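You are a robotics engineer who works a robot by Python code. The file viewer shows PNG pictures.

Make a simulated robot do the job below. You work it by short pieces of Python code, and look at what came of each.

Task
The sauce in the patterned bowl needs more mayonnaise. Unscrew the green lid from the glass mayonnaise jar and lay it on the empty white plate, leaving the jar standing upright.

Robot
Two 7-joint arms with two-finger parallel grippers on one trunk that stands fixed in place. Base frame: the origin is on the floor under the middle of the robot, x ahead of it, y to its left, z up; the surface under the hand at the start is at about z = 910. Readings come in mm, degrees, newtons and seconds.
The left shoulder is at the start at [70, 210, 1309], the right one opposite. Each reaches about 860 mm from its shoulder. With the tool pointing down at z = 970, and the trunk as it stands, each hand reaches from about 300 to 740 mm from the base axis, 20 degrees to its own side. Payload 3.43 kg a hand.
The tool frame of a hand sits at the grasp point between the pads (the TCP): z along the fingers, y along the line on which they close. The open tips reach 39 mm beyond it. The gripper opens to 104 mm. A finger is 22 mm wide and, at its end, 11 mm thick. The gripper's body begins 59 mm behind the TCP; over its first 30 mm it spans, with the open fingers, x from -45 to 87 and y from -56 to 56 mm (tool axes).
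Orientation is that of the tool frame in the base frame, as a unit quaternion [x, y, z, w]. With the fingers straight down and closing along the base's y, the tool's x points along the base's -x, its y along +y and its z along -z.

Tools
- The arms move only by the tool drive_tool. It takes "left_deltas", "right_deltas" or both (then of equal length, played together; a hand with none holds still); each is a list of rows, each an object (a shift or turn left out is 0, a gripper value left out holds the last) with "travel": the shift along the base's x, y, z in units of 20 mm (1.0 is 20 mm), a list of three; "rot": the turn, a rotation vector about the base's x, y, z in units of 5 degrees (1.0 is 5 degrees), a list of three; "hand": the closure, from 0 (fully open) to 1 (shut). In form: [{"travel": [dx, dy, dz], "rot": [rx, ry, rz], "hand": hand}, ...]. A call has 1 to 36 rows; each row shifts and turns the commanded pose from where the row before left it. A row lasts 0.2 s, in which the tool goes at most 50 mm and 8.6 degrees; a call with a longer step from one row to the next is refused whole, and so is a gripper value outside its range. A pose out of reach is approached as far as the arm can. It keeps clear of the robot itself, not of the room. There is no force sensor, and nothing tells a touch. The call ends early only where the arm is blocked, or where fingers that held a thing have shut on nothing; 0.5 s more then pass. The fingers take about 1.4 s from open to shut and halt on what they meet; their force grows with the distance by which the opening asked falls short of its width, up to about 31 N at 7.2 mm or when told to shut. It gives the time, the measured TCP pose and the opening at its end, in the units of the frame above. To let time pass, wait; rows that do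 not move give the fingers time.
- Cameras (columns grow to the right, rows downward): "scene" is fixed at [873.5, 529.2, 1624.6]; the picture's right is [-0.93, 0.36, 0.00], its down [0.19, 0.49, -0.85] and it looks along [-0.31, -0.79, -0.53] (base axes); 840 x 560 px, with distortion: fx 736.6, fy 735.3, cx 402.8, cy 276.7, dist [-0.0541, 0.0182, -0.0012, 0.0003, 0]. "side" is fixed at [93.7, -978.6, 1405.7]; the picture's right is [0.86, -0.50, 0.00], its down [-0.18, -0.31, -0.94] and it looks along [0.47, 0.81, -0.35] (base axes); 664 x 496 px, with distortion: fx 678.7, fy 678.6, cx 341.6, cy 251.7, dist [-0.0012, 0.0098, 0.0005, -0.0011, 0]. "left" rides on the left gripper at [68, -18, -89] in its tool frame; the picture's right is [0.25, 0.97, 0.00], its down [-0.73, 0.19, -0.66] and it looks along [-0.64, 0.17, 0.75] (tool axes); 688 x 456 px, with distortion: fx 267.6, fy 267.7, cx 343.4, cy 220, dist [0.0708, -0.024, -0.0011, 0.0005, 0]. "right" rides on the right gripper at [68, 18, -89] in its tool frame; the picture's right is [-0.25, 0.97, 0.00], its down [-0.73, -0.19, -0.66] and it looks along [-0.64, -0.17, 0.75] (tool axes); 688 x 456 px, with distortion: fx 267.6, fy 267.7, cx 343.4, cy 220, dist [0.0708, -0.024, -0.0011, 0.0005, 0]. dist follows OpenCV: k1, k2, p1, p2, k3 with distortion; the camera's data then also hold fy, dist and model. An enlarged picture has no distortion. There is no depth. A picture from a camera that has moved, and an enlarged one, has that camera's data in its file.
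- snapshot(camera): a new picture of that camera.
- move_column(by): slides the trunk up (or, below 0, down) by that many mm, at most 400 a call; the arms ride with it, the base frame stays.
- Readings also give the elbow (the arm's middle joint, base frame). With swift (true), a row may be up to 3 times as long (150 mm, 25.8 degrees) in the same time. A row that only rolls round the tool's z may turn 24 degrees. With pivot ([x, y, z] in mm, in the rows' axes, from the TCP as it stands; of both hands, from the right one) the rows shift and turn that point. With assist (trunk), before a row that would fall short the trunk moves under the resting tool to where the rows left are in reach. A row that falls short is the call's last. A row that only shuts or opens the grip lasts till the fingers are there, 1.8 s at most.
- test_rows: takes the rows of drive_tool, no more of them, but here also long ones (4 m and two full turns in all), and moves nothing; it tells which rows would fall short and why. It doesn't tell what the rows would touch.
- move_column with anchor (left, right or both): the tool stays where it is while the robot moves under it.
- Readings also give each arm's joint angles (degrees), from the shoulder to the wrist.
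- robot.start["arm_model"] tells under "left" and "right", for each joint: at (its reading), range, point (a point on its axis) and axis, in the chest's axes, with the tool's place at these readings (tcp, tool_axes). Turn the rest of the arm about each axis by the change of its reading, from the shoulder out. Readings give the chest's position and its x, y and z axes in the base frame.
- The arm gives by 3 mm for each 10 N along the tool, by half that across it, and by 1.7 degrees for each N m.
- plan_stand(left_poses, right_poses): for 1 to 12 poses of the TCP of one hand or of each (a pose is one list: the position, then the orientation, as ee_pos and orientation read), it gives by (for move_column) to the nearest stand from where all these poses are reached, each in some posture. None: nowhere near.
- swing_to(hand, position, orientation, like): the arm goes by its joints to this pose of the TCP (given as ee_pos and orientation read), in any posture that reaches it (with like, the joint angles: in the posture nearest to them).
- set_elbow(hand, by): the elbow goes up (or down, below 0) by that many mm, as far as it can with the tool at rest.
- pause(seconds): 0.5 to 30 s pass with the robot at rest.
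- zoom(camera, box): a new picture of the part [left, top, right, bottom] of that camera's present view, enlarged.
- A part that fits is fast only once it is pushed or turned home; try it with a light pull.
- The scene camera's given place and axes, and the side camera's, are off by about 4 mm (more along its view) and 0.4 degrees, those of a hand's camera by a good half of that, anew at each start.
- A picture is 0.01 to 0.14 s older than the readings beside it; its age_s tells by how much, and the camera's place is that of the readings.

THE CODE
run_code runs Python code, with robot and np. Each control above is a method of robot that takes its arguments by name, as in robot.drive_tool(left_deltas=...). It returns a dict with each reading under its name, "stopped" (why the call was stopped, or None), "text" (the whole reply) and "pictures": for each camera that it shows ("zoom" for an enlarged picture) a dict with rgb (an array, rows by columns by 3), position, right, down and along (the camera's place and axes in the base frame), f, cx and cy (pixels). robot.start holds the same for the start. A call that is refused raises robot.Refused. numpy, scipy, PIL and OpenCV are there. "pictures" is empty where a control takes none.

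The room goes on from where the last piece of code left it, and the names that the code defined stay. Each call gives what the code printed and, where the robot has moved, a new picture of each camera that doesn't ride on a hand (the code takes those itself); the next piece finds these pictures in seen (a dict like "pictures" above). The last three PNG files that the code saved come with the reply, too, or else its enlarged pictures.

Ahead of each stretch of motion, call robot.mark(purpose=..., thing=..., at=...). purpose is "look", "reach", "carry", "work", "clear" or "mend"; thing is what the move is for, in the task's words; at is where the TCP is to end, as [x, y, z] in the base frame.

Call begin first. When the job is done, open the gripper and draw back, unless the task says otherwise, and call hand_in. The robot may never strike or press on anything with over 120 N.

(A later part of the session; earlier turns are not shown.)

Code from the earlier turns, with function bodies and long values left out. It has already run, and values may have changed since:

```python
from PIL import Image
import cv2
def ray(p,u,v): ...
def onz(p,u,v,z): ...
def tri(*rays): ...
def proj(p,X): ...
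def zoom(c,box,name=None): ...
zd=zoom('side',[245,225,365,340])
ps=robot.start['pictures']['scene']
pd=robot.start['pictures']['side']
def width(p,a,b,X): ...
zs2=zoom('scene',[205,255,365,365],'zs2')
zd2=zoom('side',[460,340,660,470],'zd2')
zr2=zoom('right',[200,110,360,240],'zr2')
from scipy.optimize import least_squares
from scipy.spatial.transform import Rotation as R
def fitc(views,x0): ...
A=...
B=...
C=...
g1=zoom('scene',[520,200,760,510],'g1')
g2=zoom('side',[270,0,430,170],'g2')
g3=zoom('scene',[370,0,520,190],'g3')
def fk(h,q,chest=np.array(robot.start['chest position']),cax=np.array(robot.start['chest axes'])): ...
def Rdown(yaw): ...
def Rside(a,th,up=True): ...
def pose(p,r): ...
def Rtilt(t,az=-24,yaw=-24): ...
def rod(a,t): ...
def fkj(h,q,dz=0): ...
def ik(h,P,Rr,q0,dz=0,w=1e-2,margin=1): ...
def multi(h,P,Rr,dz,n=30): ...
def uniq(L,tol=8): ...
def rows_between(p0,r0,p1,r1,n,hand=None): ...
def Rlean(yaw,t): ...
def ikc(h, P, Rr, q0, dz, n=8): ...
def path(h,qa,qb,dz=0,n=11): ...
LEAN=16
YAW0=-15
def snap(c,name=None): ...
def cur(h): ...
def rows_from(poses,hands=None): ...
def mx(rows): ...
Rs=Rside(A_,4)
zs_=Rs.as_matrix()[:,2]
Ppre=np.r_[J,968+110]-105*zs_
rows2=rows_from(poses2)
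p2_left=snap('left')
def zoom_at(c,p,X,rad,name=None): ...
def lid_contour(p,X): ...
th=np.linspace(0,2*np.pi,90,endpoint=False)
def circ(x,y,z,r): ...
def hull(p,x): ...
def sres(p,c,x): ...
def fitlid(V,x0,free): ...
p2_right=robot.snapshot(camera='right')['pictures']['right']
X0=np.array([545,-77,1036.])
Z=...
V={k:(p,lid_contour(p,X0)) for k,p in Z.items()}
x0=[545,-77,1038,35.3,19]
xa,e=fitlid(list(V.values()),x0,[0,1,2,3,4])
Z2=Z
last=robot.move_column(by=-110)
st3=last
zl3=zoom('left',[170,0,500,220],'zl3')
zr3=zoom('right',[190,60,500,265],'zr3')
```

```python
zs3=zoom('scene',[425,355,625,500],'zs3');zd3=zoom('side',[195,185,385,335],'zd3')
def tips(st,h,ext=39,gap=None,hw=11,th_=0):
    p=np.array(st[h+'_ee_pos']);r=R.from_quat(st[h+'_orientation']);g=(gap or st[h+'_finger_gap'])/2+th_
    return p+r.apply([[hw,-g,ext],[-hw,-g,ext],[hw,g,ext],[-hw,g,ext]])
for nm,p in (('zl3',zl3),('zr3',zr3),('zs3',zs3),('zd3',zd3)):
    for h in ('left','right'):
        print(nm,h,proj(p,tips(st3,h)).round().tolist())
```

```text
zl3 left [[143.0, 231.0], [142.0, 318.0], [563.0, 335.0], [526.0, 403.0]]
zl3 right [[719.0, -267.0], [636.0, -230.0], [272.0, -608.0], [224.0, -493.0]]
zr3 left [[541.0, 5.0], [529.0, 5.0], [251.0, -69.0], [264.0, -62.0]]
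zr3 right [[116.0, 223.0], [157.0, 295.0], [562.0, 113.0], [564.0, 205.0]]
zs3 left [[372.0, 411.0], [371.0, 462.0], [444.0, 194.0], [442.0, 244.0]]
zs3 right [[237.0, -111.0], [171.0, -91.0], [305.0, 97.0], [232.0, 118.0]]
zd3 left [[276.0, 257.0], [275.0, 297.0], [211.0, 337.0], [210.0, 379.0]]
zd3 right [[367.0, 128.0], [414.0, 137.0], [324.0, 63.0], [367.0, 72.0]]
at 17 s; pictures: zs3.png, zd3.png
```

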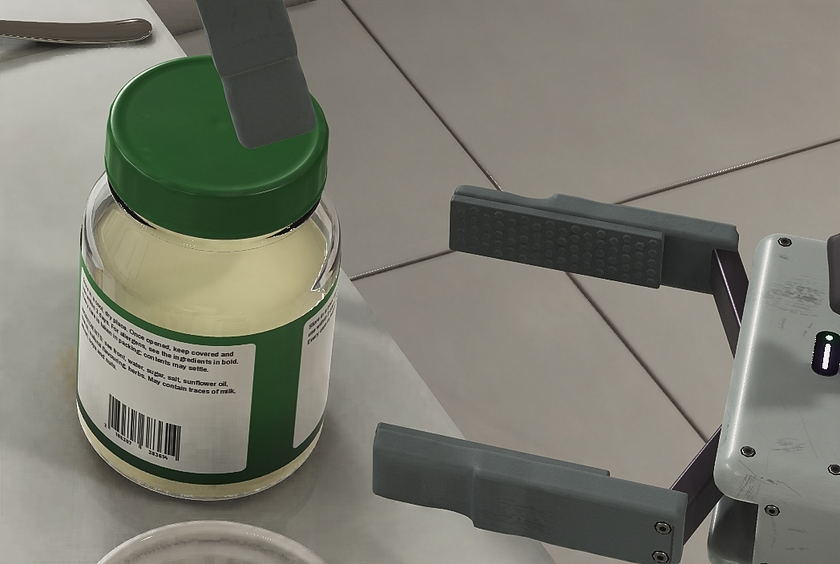

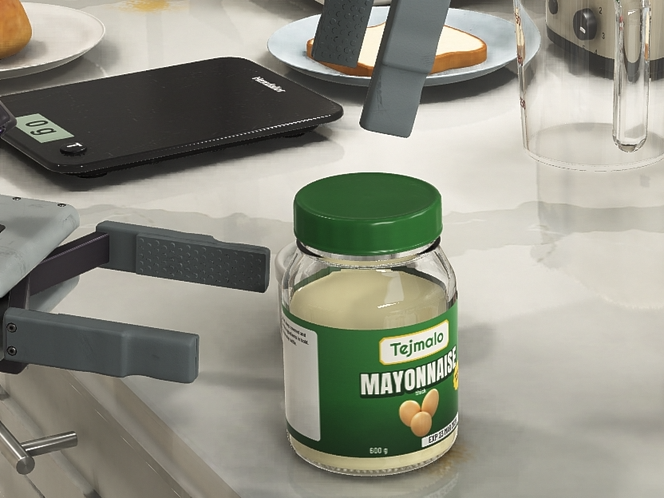

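```python
st0=robot.start
def corr(p,c):
    Rm=np.array([p['right'],p['down'],p['along']]).T
    R2=Rm@R.from_rotvec(np.radians(c[3:])).as_matrix()
    q=dict(p);q['position']=np.array(p['position'])+Rm@c[:3];q['right'],q['down'],q['along']=R2.T;return q
obs=[('left',zl3,st3,'left',{0:(133,224),1:(132,309),2:(561,331),3:(525,397)}),
('right',zr3,st3,'right',{0:(117,236),1:(155,305),2:(566,124),3:(567,211)}),
('scene',zs3,st3,'left',{0:(379,423),2:(451,200),3:(449,249)}),
('side',zd3,st3,'left',{0:(266,254),1:(265,292),2:(199,335)}),
('side',zd3,st3,'right',{2:(316,61),3:(357,69)}),
('side',g2,st0,'right',{2:(282,415),3:(326,410)}),
('scene',g3,st0,'right',{0:(341,435),1:(299,440)}),
('scene',g1,st0,'left',{1:(302,345),0:(341,335)})]
cl=np.array([(227,180),(232,125),(250,95),(285,79),(330,75),(380,83),(430,105),(468,136),(487,172),(484,205),(468,245),(440,268),(390,279),(330,270),(280,249),(242,218)],float)
CV=[('scene',Z2['scene'],V['scene'][1]),('side',Z2['side'],V['side'][1]),('right',Z2['right'],V['right'][1]),('right',zr3,lid_contour(zr3,X0)),('left',Z2['left'],cl)]
names=['scene','side','left','right']
sig={'scene':[4,4,7,.4,.4,.4],'side':[4,4,7,.4,.4,.4],'left':[2,2,3,.25,.25,.25],'right':[2,2,3,.25,.25,.25]}
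def unpack(y):
    y=y-10;return np.array([545,-79,1038,35,18.5])+y[:5],{n:y[5+6*i:11+6*i]*np.array(sig[n]) for i,n in enumerate(names)}
def resb(y):
    x,C=unpack(y);out=[y[5:]-10]
    for c,p,st,h,o in obs:
        pc=corr(p,C[c]);Tt=tips(st,h,hw=10.6)
        for k,uv in o.items():
            D=np.linalg.norm(Tt[k]-p['position']);out.append((proj(pc,[Tt[k]])[0]-uv)*D/p['f']/(0.4 if c==h else 0.8))
    for c,p,ct in CV: out.append(np.array(sres(corr(p,C[c]),ct,x))/0.7*np.sqrt(6/len(ct)))
    return np.concatenate(out)
s=least_squares(resb,np.full(29,10.),diff_step=3e-3)
LID,CC=unpack(s.x);print(LID.round(1),s.cost);print({k:v.round(2) for k,v in CC.items()})
for c,p,ct in CV: print(c,fitlid([(corr(p,CC[c]),ct)],LID,[0,1,3]))
def overlay(p,c,circles,name,pts=()):
    im=p['rgb'].copy();pc=corr(p,CC[c])
    for cc in circles:
        for u,v in proj(pc,circ(*cc)): cv2.circle(im,(int(round(u)),int(round(v))),1,(255,0,0),-1)
    for X in pts:
        u,v=proj(pc,[X])[0];cv2.circle(im,(int(round(u)),int(round(v))),2,(0,255,255),-1)
    Image.fromarray(im).save(name+'.png')
cs=[(LID[0],LID[1],LID[2]-1,LID[3]),(LID[0],LID[1],LID[2]-LID[4],LID[3]),(LID[0],LID[1],990,42),(LID[0],LID[1],918,42)]
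overlay(zl3,'left',cs,'a');overlay(zd,'side',cs,'b');overlay(zs3,'scene',cs,'c')
print('plate',fitc([(corr(zs2,CC['scene']),A),(corr(zd2,CC['side']),B),(corr(zr2,CC['right']),C)],[688,-488,925,100]))
```

```text
[ 545.9  -81.2 1039.    34.2   17.3] 26.448802196549895
{'scene': array([ 1.73,  2.05,  2.49,  0.27, -0.18,  0.17]), 'side': array([ 3.93,  1.54, -0.49,  0.01,  0.05, -0.11]), 'left': array([ 1.  , -0.03,  2.7 , -0.43,  0.1 , -0.07]), 'right': array([-1.39, -2.07,  1.15,  0.13,  0.37,  0.38])}
scene (array([ 546.1,  -80.7, 1039. ,   34.3,   17.3]), 0.49)
side (array([ 545.8,  -81.5, 1039. ,   34. ,   17.3]), 0.39)
right (array([ 545.8,  -81.6, 1039. ,   34.2,   17.3]), 0.53)
right (array([ 545.1,  -80.8, 1039. ,   33.8,   17.3]), 0.58)
left (array([ 546.8,  -81.9, 1039. ,   34.8,   17.3]), 0.29)
plate (array([ 691.5, -486.8,  930.5,   99.4]), np.float64(1.0893787990508899))
at 17 s; pictures: a.png, b.png, c.png
```

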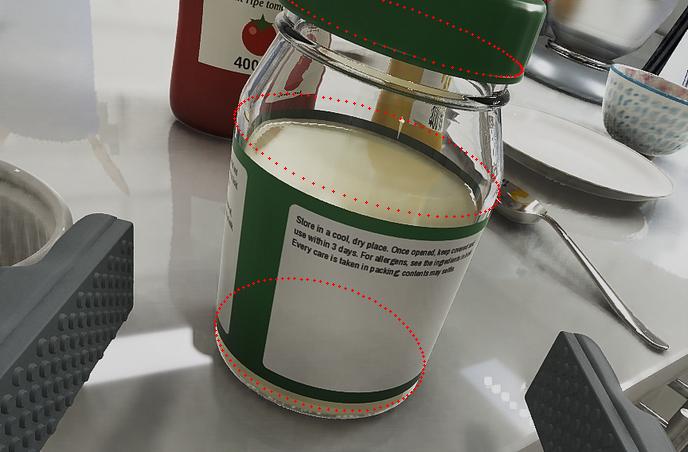

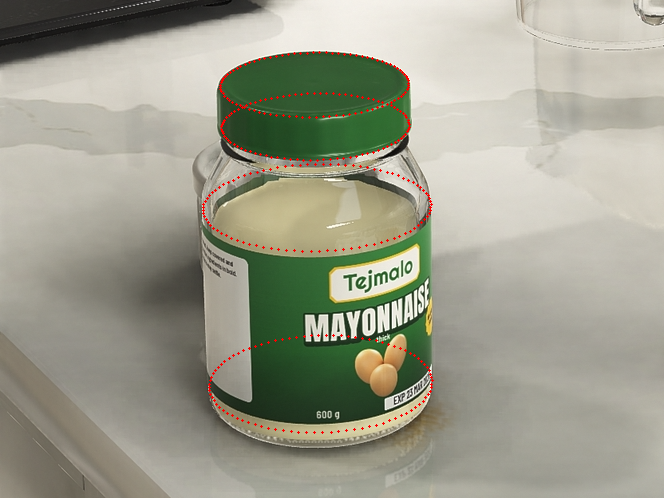

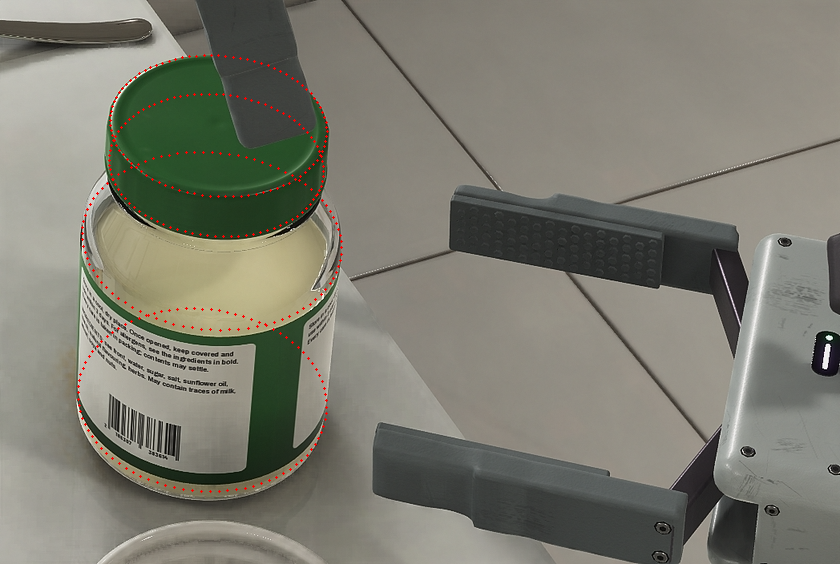

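```python
J=np.array([546.0,-81.3])
def ease(n):
    s=np.linspace(0,1,n+1);return s*s*(3-2*s)
def line(p0,r0,p1,r1,n):
    rv=(r1*r0.inv()).as_rotvec();return [(p0+s*(np.array(p1)-p0),R.from_rotvec(rv*s)*r0) for s in ease(n)]
Pl=np.r_[J,967]-20*zs_
Rr=Rlean(YAW0,LEAN);zr_=Rr.as_matrix()[:,2]
Pr=np.r_[J,1031]-42*zr_+[0,0,25]
n=8
L=rows_from(line(*cur('left'),Pl,Rs,n));Rw=rows_from(line(*cur('right'),Pr,Rr,n),[0.21]*n)
print(Pl,Pr,mx(L),robot.test_rows(left_deltas=L,right_deltas=Rw)['text'])
robot.mark(purpose='reach',thing='glass mayonnaise jar',at=Pl.tolist())
last=robot.drive_tool(left_deltas=L+[dict(hand=1.0)],right_deltas=Rw+[{}]);print(last['stopped']);print(last['text']);st4=last
zl4=zoom('left',[130,0,560,300],'zl4');zr4=zoom('right',[190,60,500,265],'zr4');zd4=zoom('side',[195,185,385,335],'zd4')
```

```text
[531.17330876 -67.94998724 968.39512947] [ 557.18230011  -84.29628828 1096.37299123] (np.float64(16.3), np.float64(0.1)) every row is in reach
None
t: 20.6
left_ee_pos: [530.9, -67.9, 968.6]
left_orientation: [0.683, -0.261, 0.636, 0.247]
left_finger_gap: 82.2
left_joint angles: [56.3, 27.6, -100.2, 114.4, 38.6, -35.5, -135.0]
left_elbow: [340.4, 346.3, 1011.3]
right_ee_pos: [559.3, -84.3, 1096.9]
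right_orientation: [0.13, 0.982, 0.016, -0.136]
right_finger_gap: 82.2
right_joint angles: [123.6, -1.1, -137.6, 61.3, -73.3, 66.2, 156.7]
right_elbow: [377.1, -184.3, 1375.3]
left joints allow a turn about the tool's z of: [40.0, -340.0]
right joints allow a turn about the tool's z of: [20.0, -340.0]
trunk travel left (down, up): [-693.0, 247.0]
chest position: [5.7, 1.2, 1198.5]
chest axes: [[1.0, 0.0001, -0.0045], [-0.0001, 1.0, -0.0006], [0.0045, 0.0006, 1.0]]
at 21 s; pictures: scene, side, zl4.png, zr4.png, zd4.png
```

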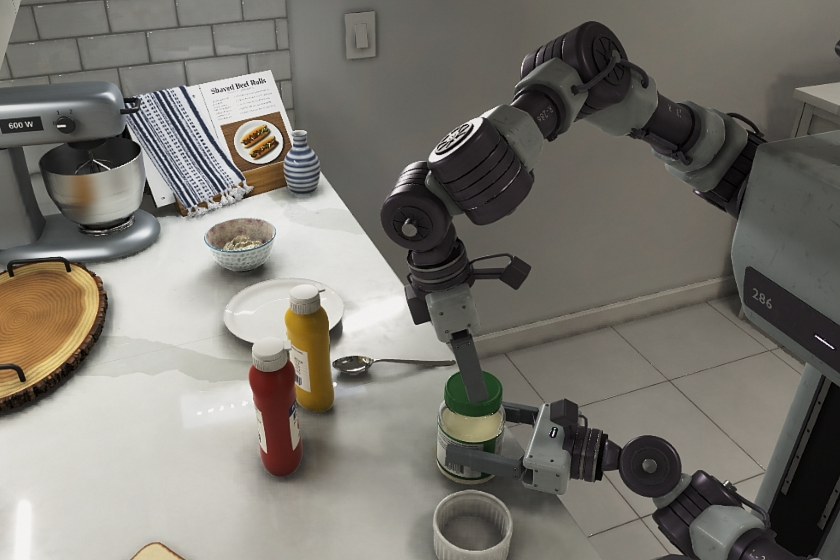

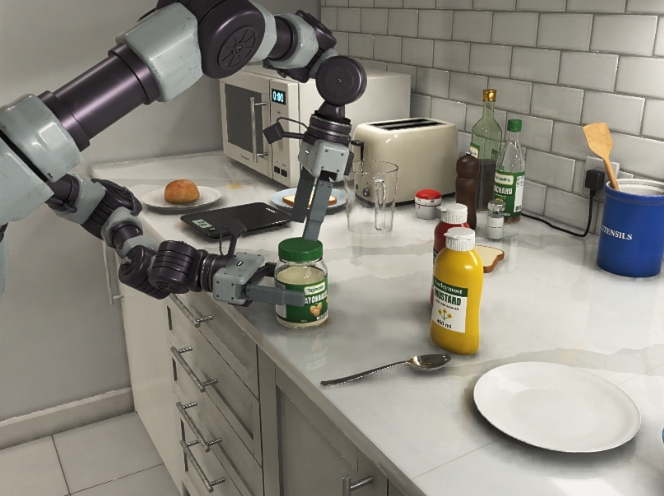

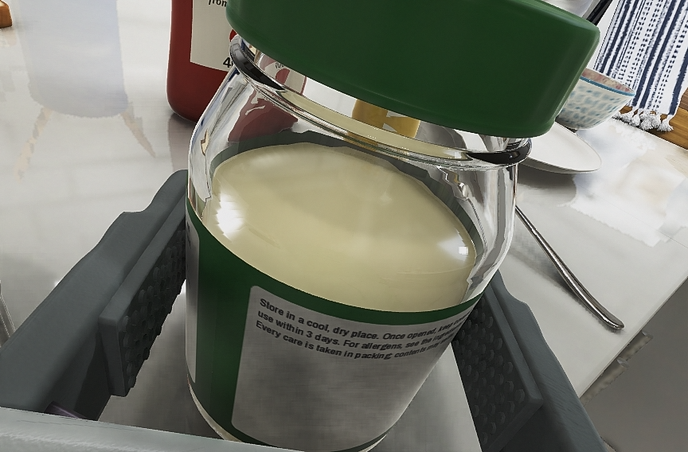

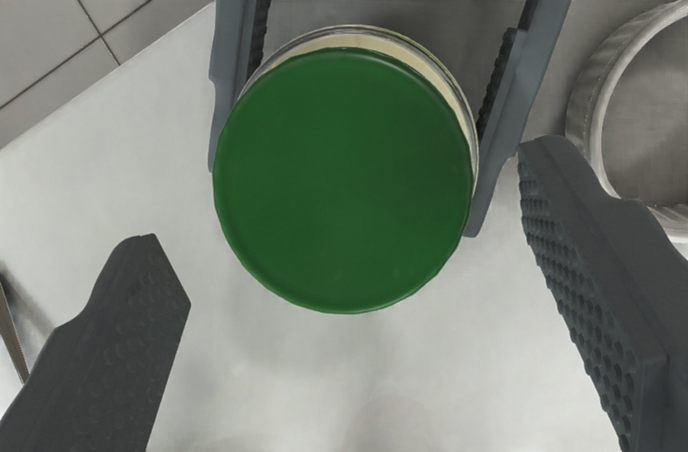

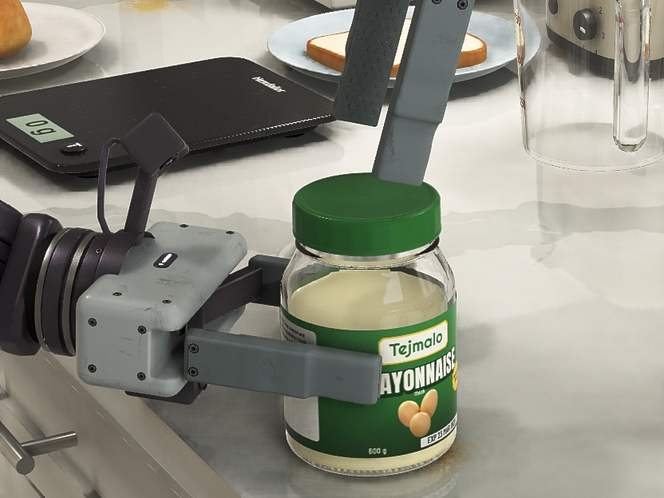

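```python
for ext in (39,41,43,45):
    print(ext,proj(corr(zr4,CC['right']),tips(st4,'right',ext,hw=10.6)).round().tolist(),proj(corr(zd4,CC['side']),tips(st4,'right',ext,hw=10.6))[2:].round().tolist())
print('seen (154,234),(191,304),(518,145),(523,232); (335,119),(376,127)')
print(fitlid([(corr(zr4,CC['right']),lid_contour(zr4,X0))],LID,[0,1,3]))
def cone(C,y0,y1,n,k,rise=0):
    out=[]
    for s in np.linspace(0,1,n+1):
        r_=Rlean(y0+s*(y1-y0),LEAN);out.append((C+[0,0,rise*s]-k*r_.as_matrix()[:,2],r_))
    return out
C0=np.r_[J,1031]
ps_=[cur('right')]+cone(C0,YAW0,YAW0+367.5,35,32)
print(robot.test_rows(right_deltas=rows_from(ps_))['text'])
```

```text
39 [[167.0, 225.0], [203.0, 297.0], [522.0, 137.0], [528.0, 223.0]] [[335.0, 123.0], [377.0, 131.0]]
41 [[169.0, 221.0], [204.0, 292.0], [520.0, 134.0], [526.0, 219.0]] [[334.0, 127.0], [376.0, 135.0]]
43 [[170.0, 217.0], [205.0, 288.0], [518.0, 130.0], [524.0, 215.0]] [[333.0, 131.0], [375.0, 139.0]]
45 [[172.0, 213.0], [206.0, 283.0], [516.0, 127.0], [522.0, 211.0]] [[332.0, 135.0], [374.0, 143.0]]
seen (154,234),(191,304),(518,145),(523,232); (335,119),(376,127)
(array([ 544.9,  -83. , 1039. ,   34.3,   17.3]), 0.43)
right hand would fall short: row 36 (row 36: joint 3, 7 at its end (1 is at the shoulder); short by 2.0 mm and 12.0 degrees; another posture of the arm reaches the last pose; with assist the robot looks for a place from which the rows are in reach)
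at 21 s; pictures: scene, side
```

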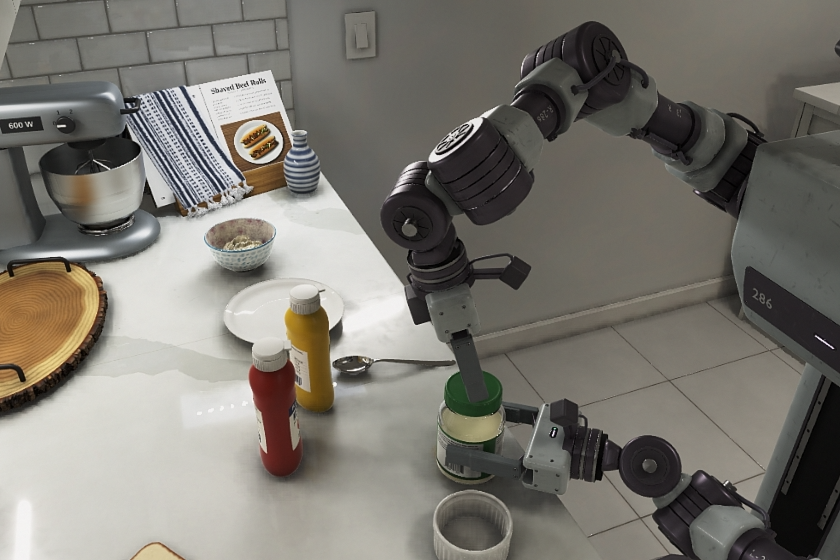

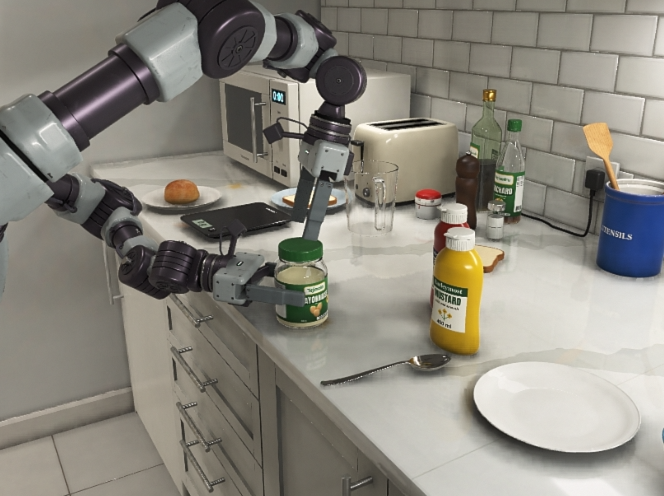

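```python
for st,p in ((st3,zr3),(st4,zr4)):
    r_=R.from_quat(st['right_orientation']);print(r_.inv().apply(p['position']-st['right_ee_pos']).round(1),r_.inv().apply(p['along']).round(3),p['f'],p['cx'],p['cy'],proj(corr(p,CC['right']),tips(st,'right',39,hw=10.6)).round().tolist())
print(proj(corr(zd3,CC['side']),tips(st3,'right',39,hw=10.6)).round().tolist(),'seen (316,61),(357,69)')
pr,rr=cur('right')
for a,b in (((518,145),(335,119)),((523,232),(376,127))):
    X,e=tri(ray(corr(zr4,CC['right']),*a),ray(corr(zd4,CC['side']),*b));print(rr.inv().apply(X-pr).round(1),e)
for a,b in (((566,124),(316,61)),((567,211),(357,69))):
    X,e=tri(ray(corr(zr3,CC['right']),*a),ray(corr(zd3,CC['side']),*b));print(R.from_quat(st3['right_orientation']).inv().apply(X-st3['right_ee_pos']).round(1),e)
zs4=zoom('scene',[400,320,560,430],'zs4');zd4b=zoom('side',[255,170,375,270],'zd4b')
TP=np.vstack([tips(st4,'right',39,hw=11),tips(st4,'right',39,hw=11,th_=11)])
overlay(zs4,'scene',cs[:2],'a',TP);overlay(zd4b,'side',cs[:2],'b',TP);overlay(zr4,'right',cs[:1],'c',TP)
```

```text
[ 66.9  18.5 -89.4] [-0.637 -0.167  0.752] 601.5 340.8 351.2 [[116.0, 235.0], [156.0, 304.0], [565.0, 123.0], [566.0, 212.0]]
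[ 67.5  16.3 -89.5] [-0.637 -0.166  0.753] 601.5 340.8 351.2 [[167.0, 225.0], [203.0, 297.0], [522.0, 137.0], [528.0, 223.0]]
[[357.0, 124.0], [402.0, 133.0], [315.0, 60.0], [356.0, 68.0]] seen (316,61),(357,69)
[11.2 39.6 36.2] [0.6, 0.6]
[-9.8 39.3 36.1] [0.8, 0.8]
[ 9.9 52.2 39.6] [0.2, 0.2]
[-10.9  52.1  39.3] [0.3, 0.3]
at 21 s; pictures: a.png, b.png, c.png
```

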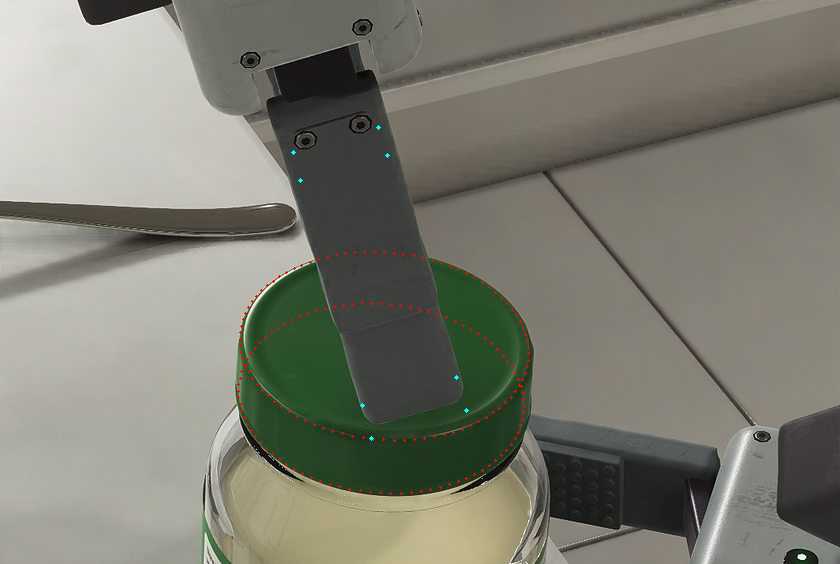

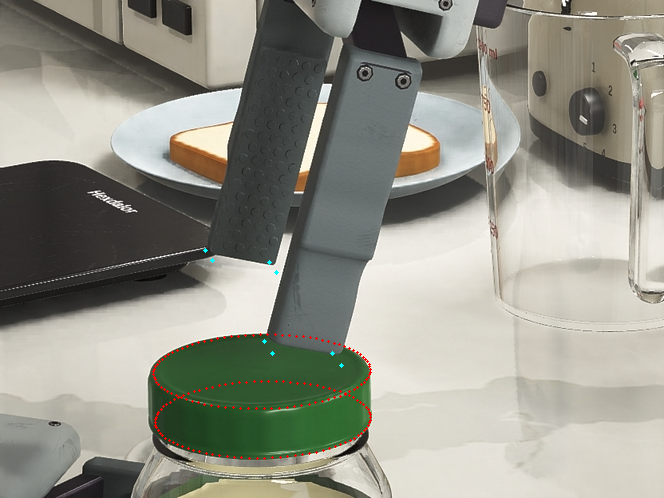

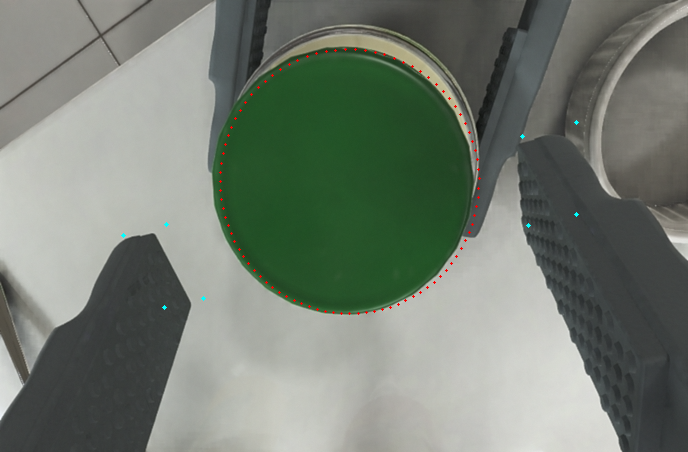

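```python
K=27.7;C0=np.array([546.0,-81.2,1032.0])
Pg=C0-K*zr_;print(Pg)
Rw=rows_from(line(*cur('right'),Pg,Rr,5))+[dict(hand=1.0)]
robot.mark(purpose='reach',thing='green lid',at=Pg.tolist())
last=robot.drive_tool(right_deltas=Rw);print(last['stopped']);print(last['text']);st5=last
zl5=zoom('left',[130,0,560,300],'zl5');zr5=zoom('right',[190,60,500,265],'zr5');zd5=zoom('side',[245,205,365,340],'zd5')
ps_=cone(C0,YAW0,YAW0+352,36,K,3)
print(robot.test_rows(right_deltas=rows_from(ps_))['text'])
```

```text
[ 553.37499317  -83.17612346 1058.62694898]
None
t: 23.1
left_ee_pos: [531.0, -67.8, 968.6]
left_orientation: [0.683, -0.261, 0.636, 0.247]
left_finger_gap: 82.2
left_joint angles: [56.3, 27.7, -100.2, 114.4, 38.6, -35.5, -134.9]
left_elbow: [340.4, 346.3, 1011.3]
right_ee_pos: [552.9, -82.6, 1058.8]
right_orientation: [0.128, 0.982, 0.018, -0.138]
right_finger_gap: 70.6
right_joint angles: [119.2, 3.1, -130.2, 66.0, -73.1, 56.9, 161.0]
right_elbow: [387.6, -203.5, 1351.1]
right joints allow a turn about the tool's z of: [20.0, -350.0]
trunk travel left (down, up): [-693.0, 247.0]
chest position: [5.7, 0.9, 1198.5]
chest axes: [[1.0, 0.0, -0.0045], [0.0, 1.0, -0.0003], [0.0045, 0.0003, 1.0]]
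every row is in reach
at 23 s; pictures: scene, side, zl5.png, zr5.png, zd5.png
```

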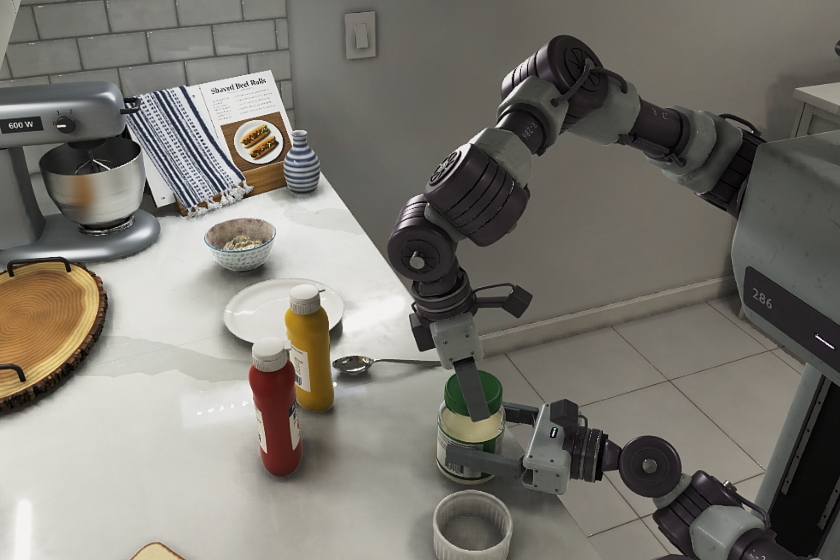

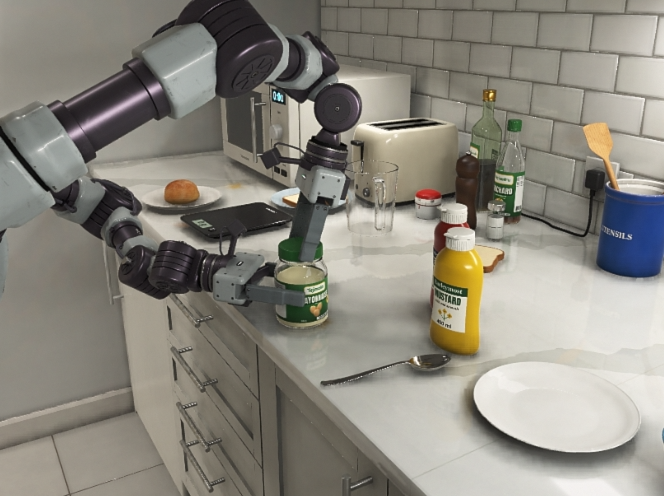

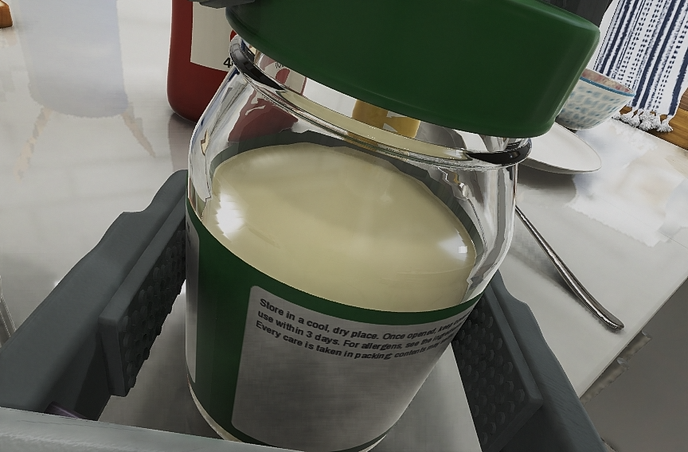

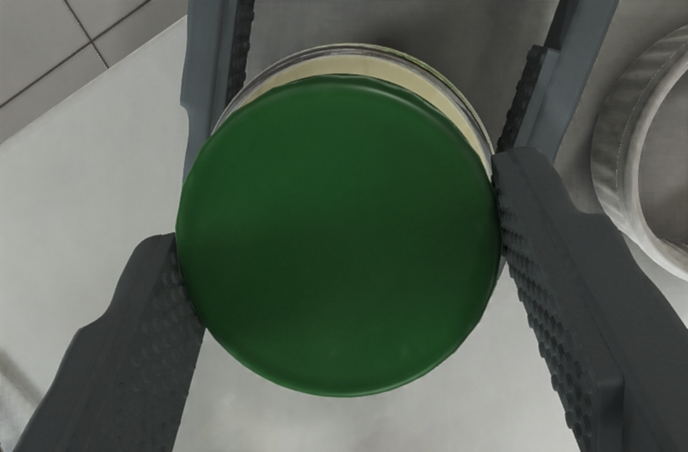

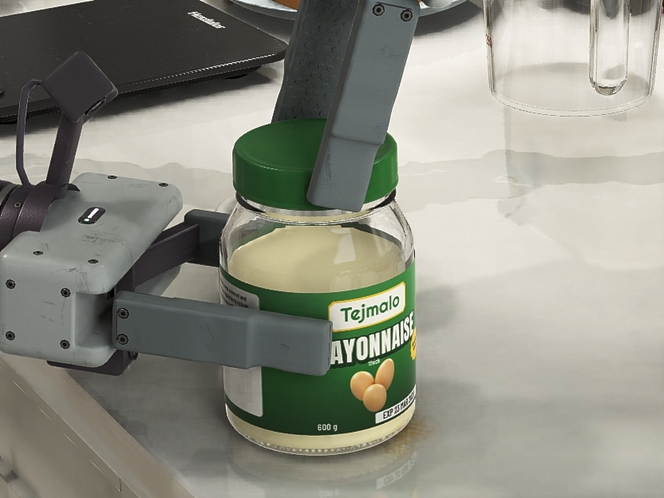

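```python
ref=zoom('left',[330,40,445,116],'ref')
STEP=8.4
ps_=cone(C0,YAW0,YAW0+50,7,K,0.5)
robot.mark(purpose='work',thing='green lid',at=ps_[-1][0].tolist())
last=robot.drive_tool(right_deltas=rows_from(ps_));print(last['stopped']);print(last['text']);st6=last
print(ps_[-1][0],ps_[-1][1].as_quat())
n6=zoom('left',[330,40,445,116],'n6')
zr6=zoom('right',[190,60,500,265],'zr6')
zl6=zoom('left',[130,0,560,300],'zl6');zd6=zoom('side',[245,205,365,340],'zd6')
Image.fromarray(np.vstack([np.hstack([ref['rgb'],n6['rgb']]),np.hstack([zr5['rgb'],zr6['rgb']])])).save('cmp.png')
```

```text
None
t: 24.9
left_ee_pos: [530.9, -68.0, 968.6]
left_orientation: [0.683, -0.262, 0.636, 0.246]
left_finger_gap: 82.2
left_joint angles: [56.2, 27.6, -100.1, 114.4, 38.7, -35.6, -135.2]
left_elbow: [337.0, 344.9, 1008.5]
right_ee_pos: [550.9, -77.9, 1059.3]
right_orientation: [-0.301, 0.943, -0.043, -0.132]
right_finger_gap: 70.6
right_joint angles: [124.6, -8.9, -145.3, 67.9, -63.6, 62.3, 118.6]
right_elbow: [369.4, -138.5, 1377.2]
right joints allow a turn about the tool's z of: [70.0, -290.0]
trunk travel left (down, up): [-693.0, 247.0]
chest position: [5.6, 1.4, 1198.0]
chest axes: [[1.0, 0.0, -0.0044], [0.0, 1.0, -0.0007], [0.0044, 0.0007, 1.0]]
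[ 552.25435263  -76.82065514 1059.12694898] [-0.29777935  0.94443544 -0.04185016 -0.13273175]
at 25 s; pictures: scene, side, zl6.png, zd6.png, cmp.png
```

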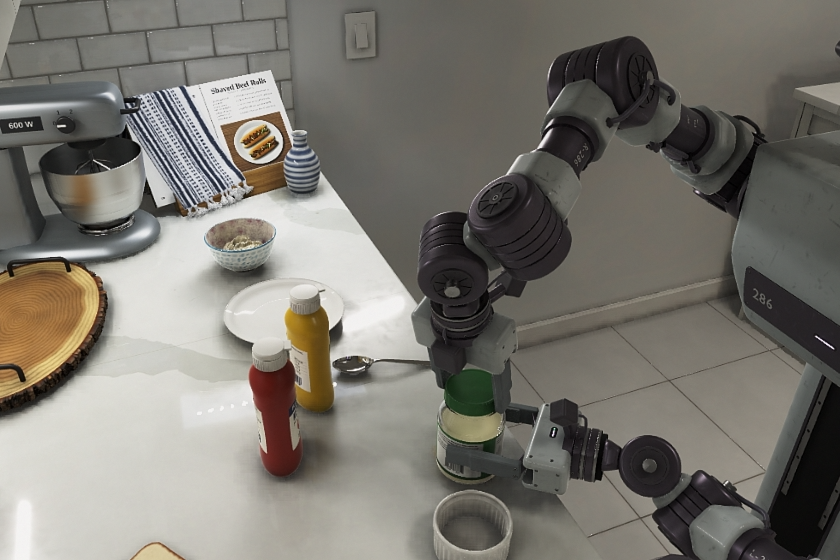

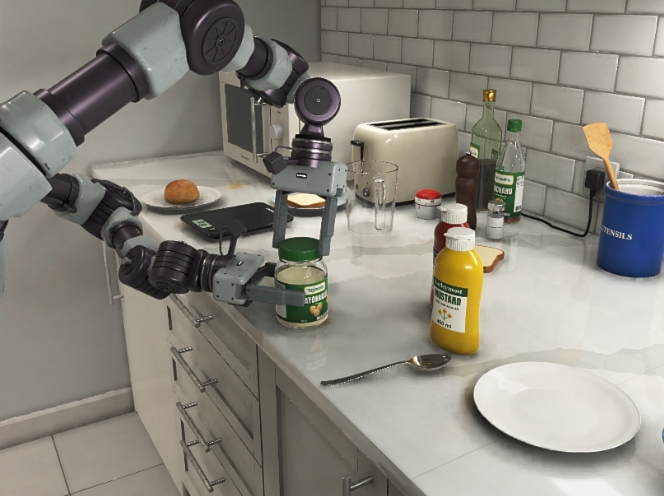

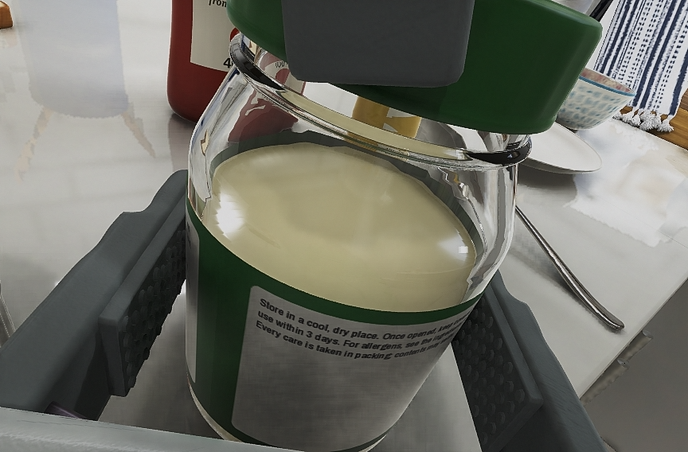

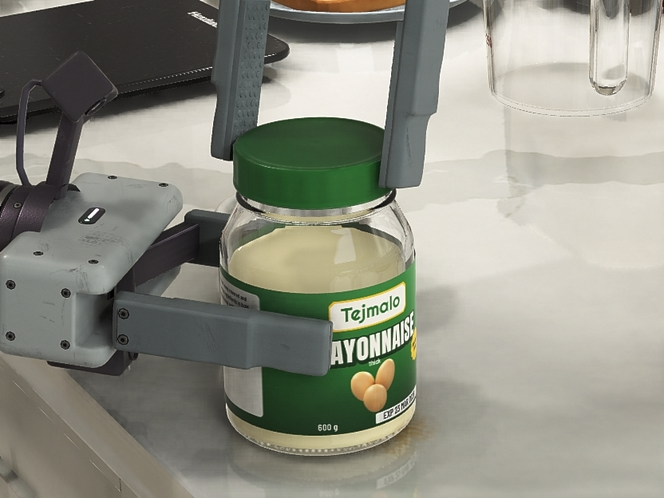

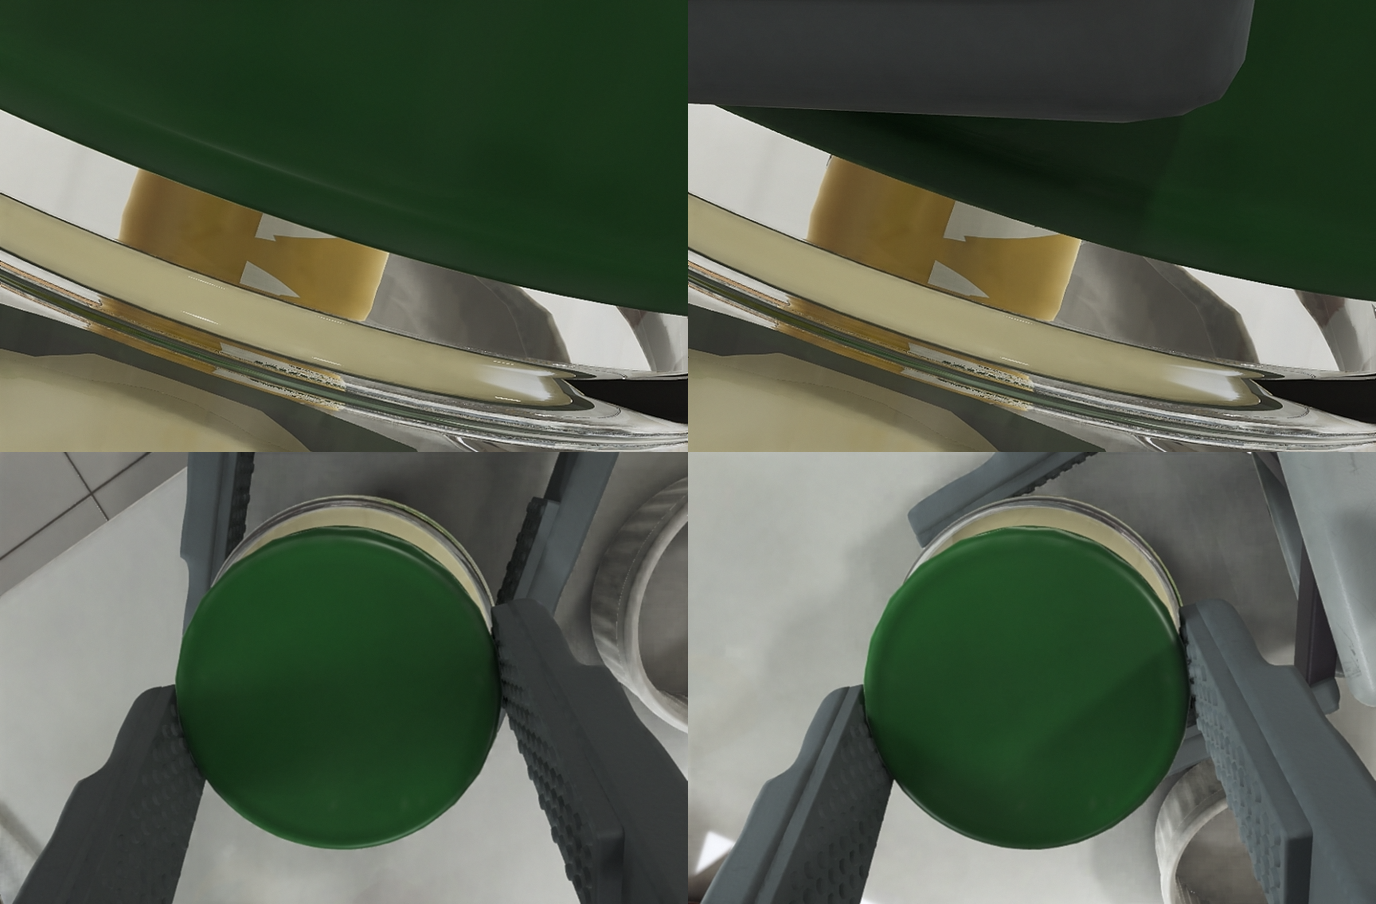

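```python
ps_=cone(C0+[0,0,.5],YAW0+50,YAW0+350,36,K,3.3)
rows=rows_from(ps_);t=robot.test_rows(right_deltas=rows)['text'];print(mx(rows),t)
if t.startswith('every'):
    robot.mark(purpose='work',thing='green lid',at=ps_[-1][0].tolist())
    last=robot.drive_tool(right_deltas=rows);print(last['stopped']);print(last['text']);st7=last
    print(ps_[-1][0],ps_[-1][1].as_quat())
    n7=zoom('left',[330,40,445,116],'n7')
    zr7=zoom('right',[190,60,500,265],'zr7')
    zl7=zoom('left',[130,0,560,300],'zl7');zd7=zoom('side',[245,205,365,340],'zd7')
    Image.fromarray(np.vstack([np.hstack([ref['rgb'],n7['rgb']]),np.hstack([zr5['rgb'],zr7['rgb']])])).save('cmp.png')
```

```text
(np.float64(1.1), np.float64(8.3)) every row is in reach
None
t: 32.5
left_ee_pos: [530.6, -68.1, 968.6]
left_orientation: [0.683, -0.262, 0.635, 0.247]
left_finger_gap: 82.2
left_joint angles: [56.3, 27.7, -100.2, 114.4, 38.5, -35.6, -134.9]
left_elbow: [339.9, 345.9, 1010.8]
right_ee_pos: [551.6, -84.0, 1062.5]
right_orientation: [0.213, 0.967, 0.033, -0.137]
right_finger_gap: 70.6
right_joint angles: [126.8, 4.2, -143.7, 76.9, -42.2, 61.8, -168.1]
right_elbow: [369.0, -218.9, 1391.0]
right joints allow a turn about the tool's z of: [360.0, 0.0]
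trunk travel left (down, up): [-693.0, 247.0]
chest position: [4.8, -1.1, 1198.0]
chest axes: [[1.0, -0.0001, -0.0044], [0.0001, 1.0, -0.0001], [0.0044, 0.0001, 1.0]]
[ 552.91980021  -84.42675583 1062.42694898] [-0.21433324 -0.96679476 -0.03012257  0.13587414]
at 33 s; pictures: scene, side, zl7.png, zd7.png, cmp.png
```

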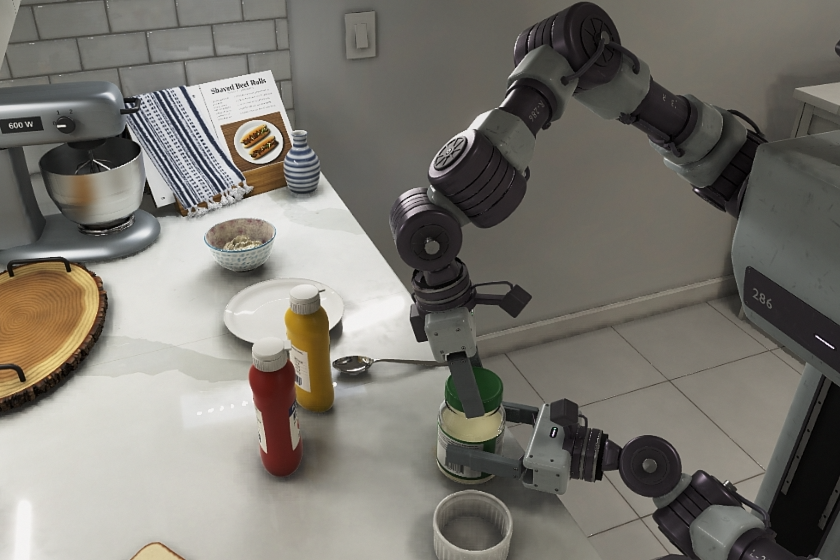

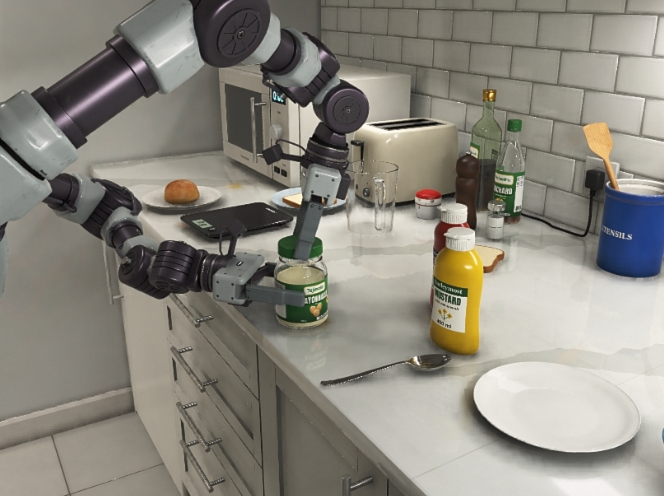

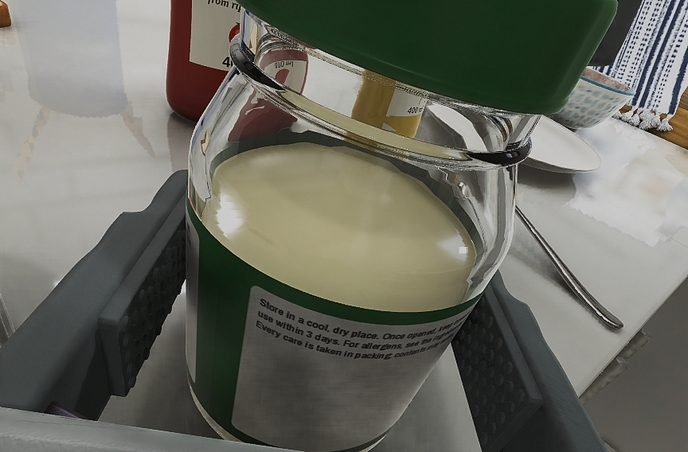

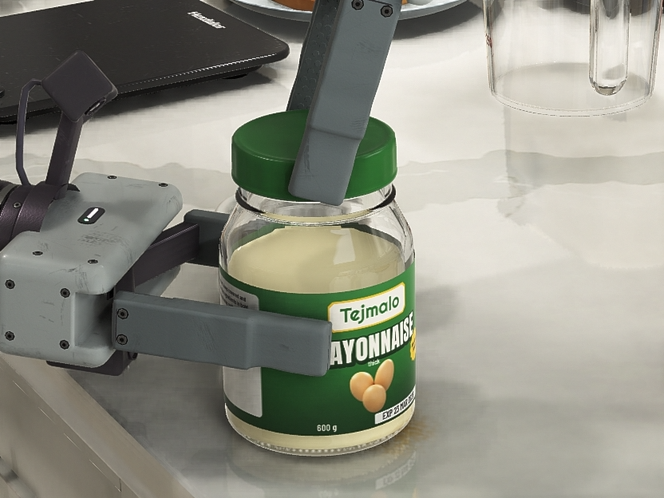

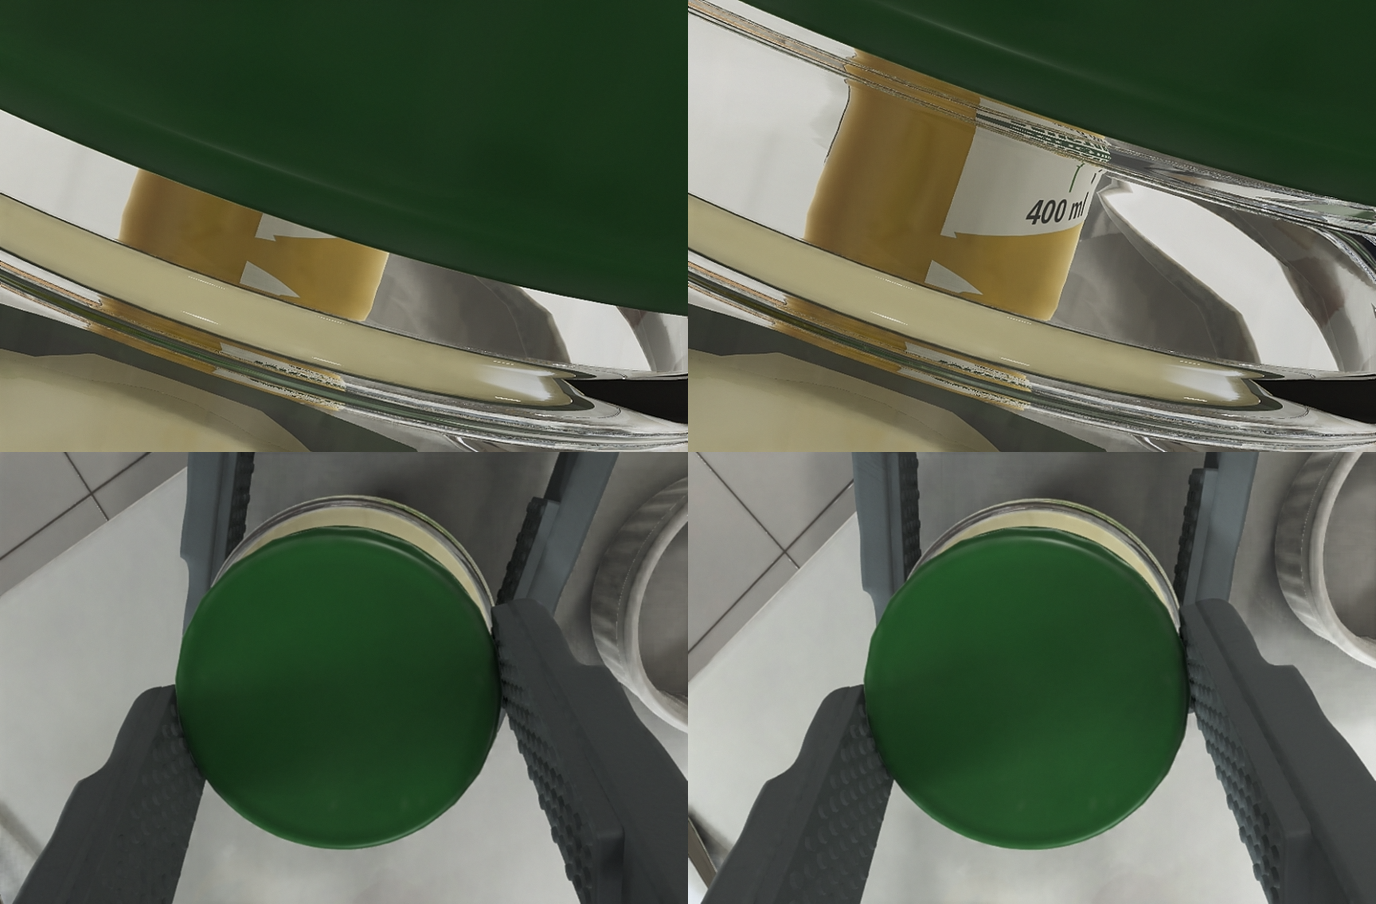

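```python
Pc,Rc=ps_[-1]
Pc=Pc+[0,0,4]
robot.mark(purpose='work',thing='green lid',at=Pc.tolist())
last=robot.drive_tool(right_deltas=[dict(travel=[0,0,.1])]*2);print(last['stopped']);print(last['text']);st8=last
zr8=zoom('right',[190,60,500,265],'zr8')
zl8=zoom('left',[130,0,560,300],'zl8');zd8=zoom('side',[245,205,365,340],'zd8')
```

```text
None
t: 34.2
left_ee_pos: [530.7, -68.0, 968.6]
left_orientation: [0.683, -0.262, 0.635, 0.247]
left_finger_gap: 82.2
left_joint angles: [56.3, 27.7, -100.2, 114.4, 38.5, -35.5, -134.9]
left_elbow: [339.9, 345.9, 1010.8]
right_ee_pos: [552.0, -85.0, 1066.3]
right_orientation: [0.213, 0.967, 0.032, -0.137]
right_finger_gap: 70.6
right_joint angles: [127.1, 3.8, -144.1, 76.3, -42.2, 62.8, -168.3]
right_elbow: [367.2, -214.6, 1392.3]
right joints allow a turn about the tool's z of: [360.0, 0.0]
trunk travel left (down, up): [-693.0, 247.0]
chest position: [4.8, -1.0, 1198.0]
chest axes: [[1.0, 0.0, -0.0044], [0.0, 1.0, -0.0002], [0.0044, 0.0002, 1.0]]
at 34 s; pictures: scene, side, zr8.png, zl8.png, zd8.png
```

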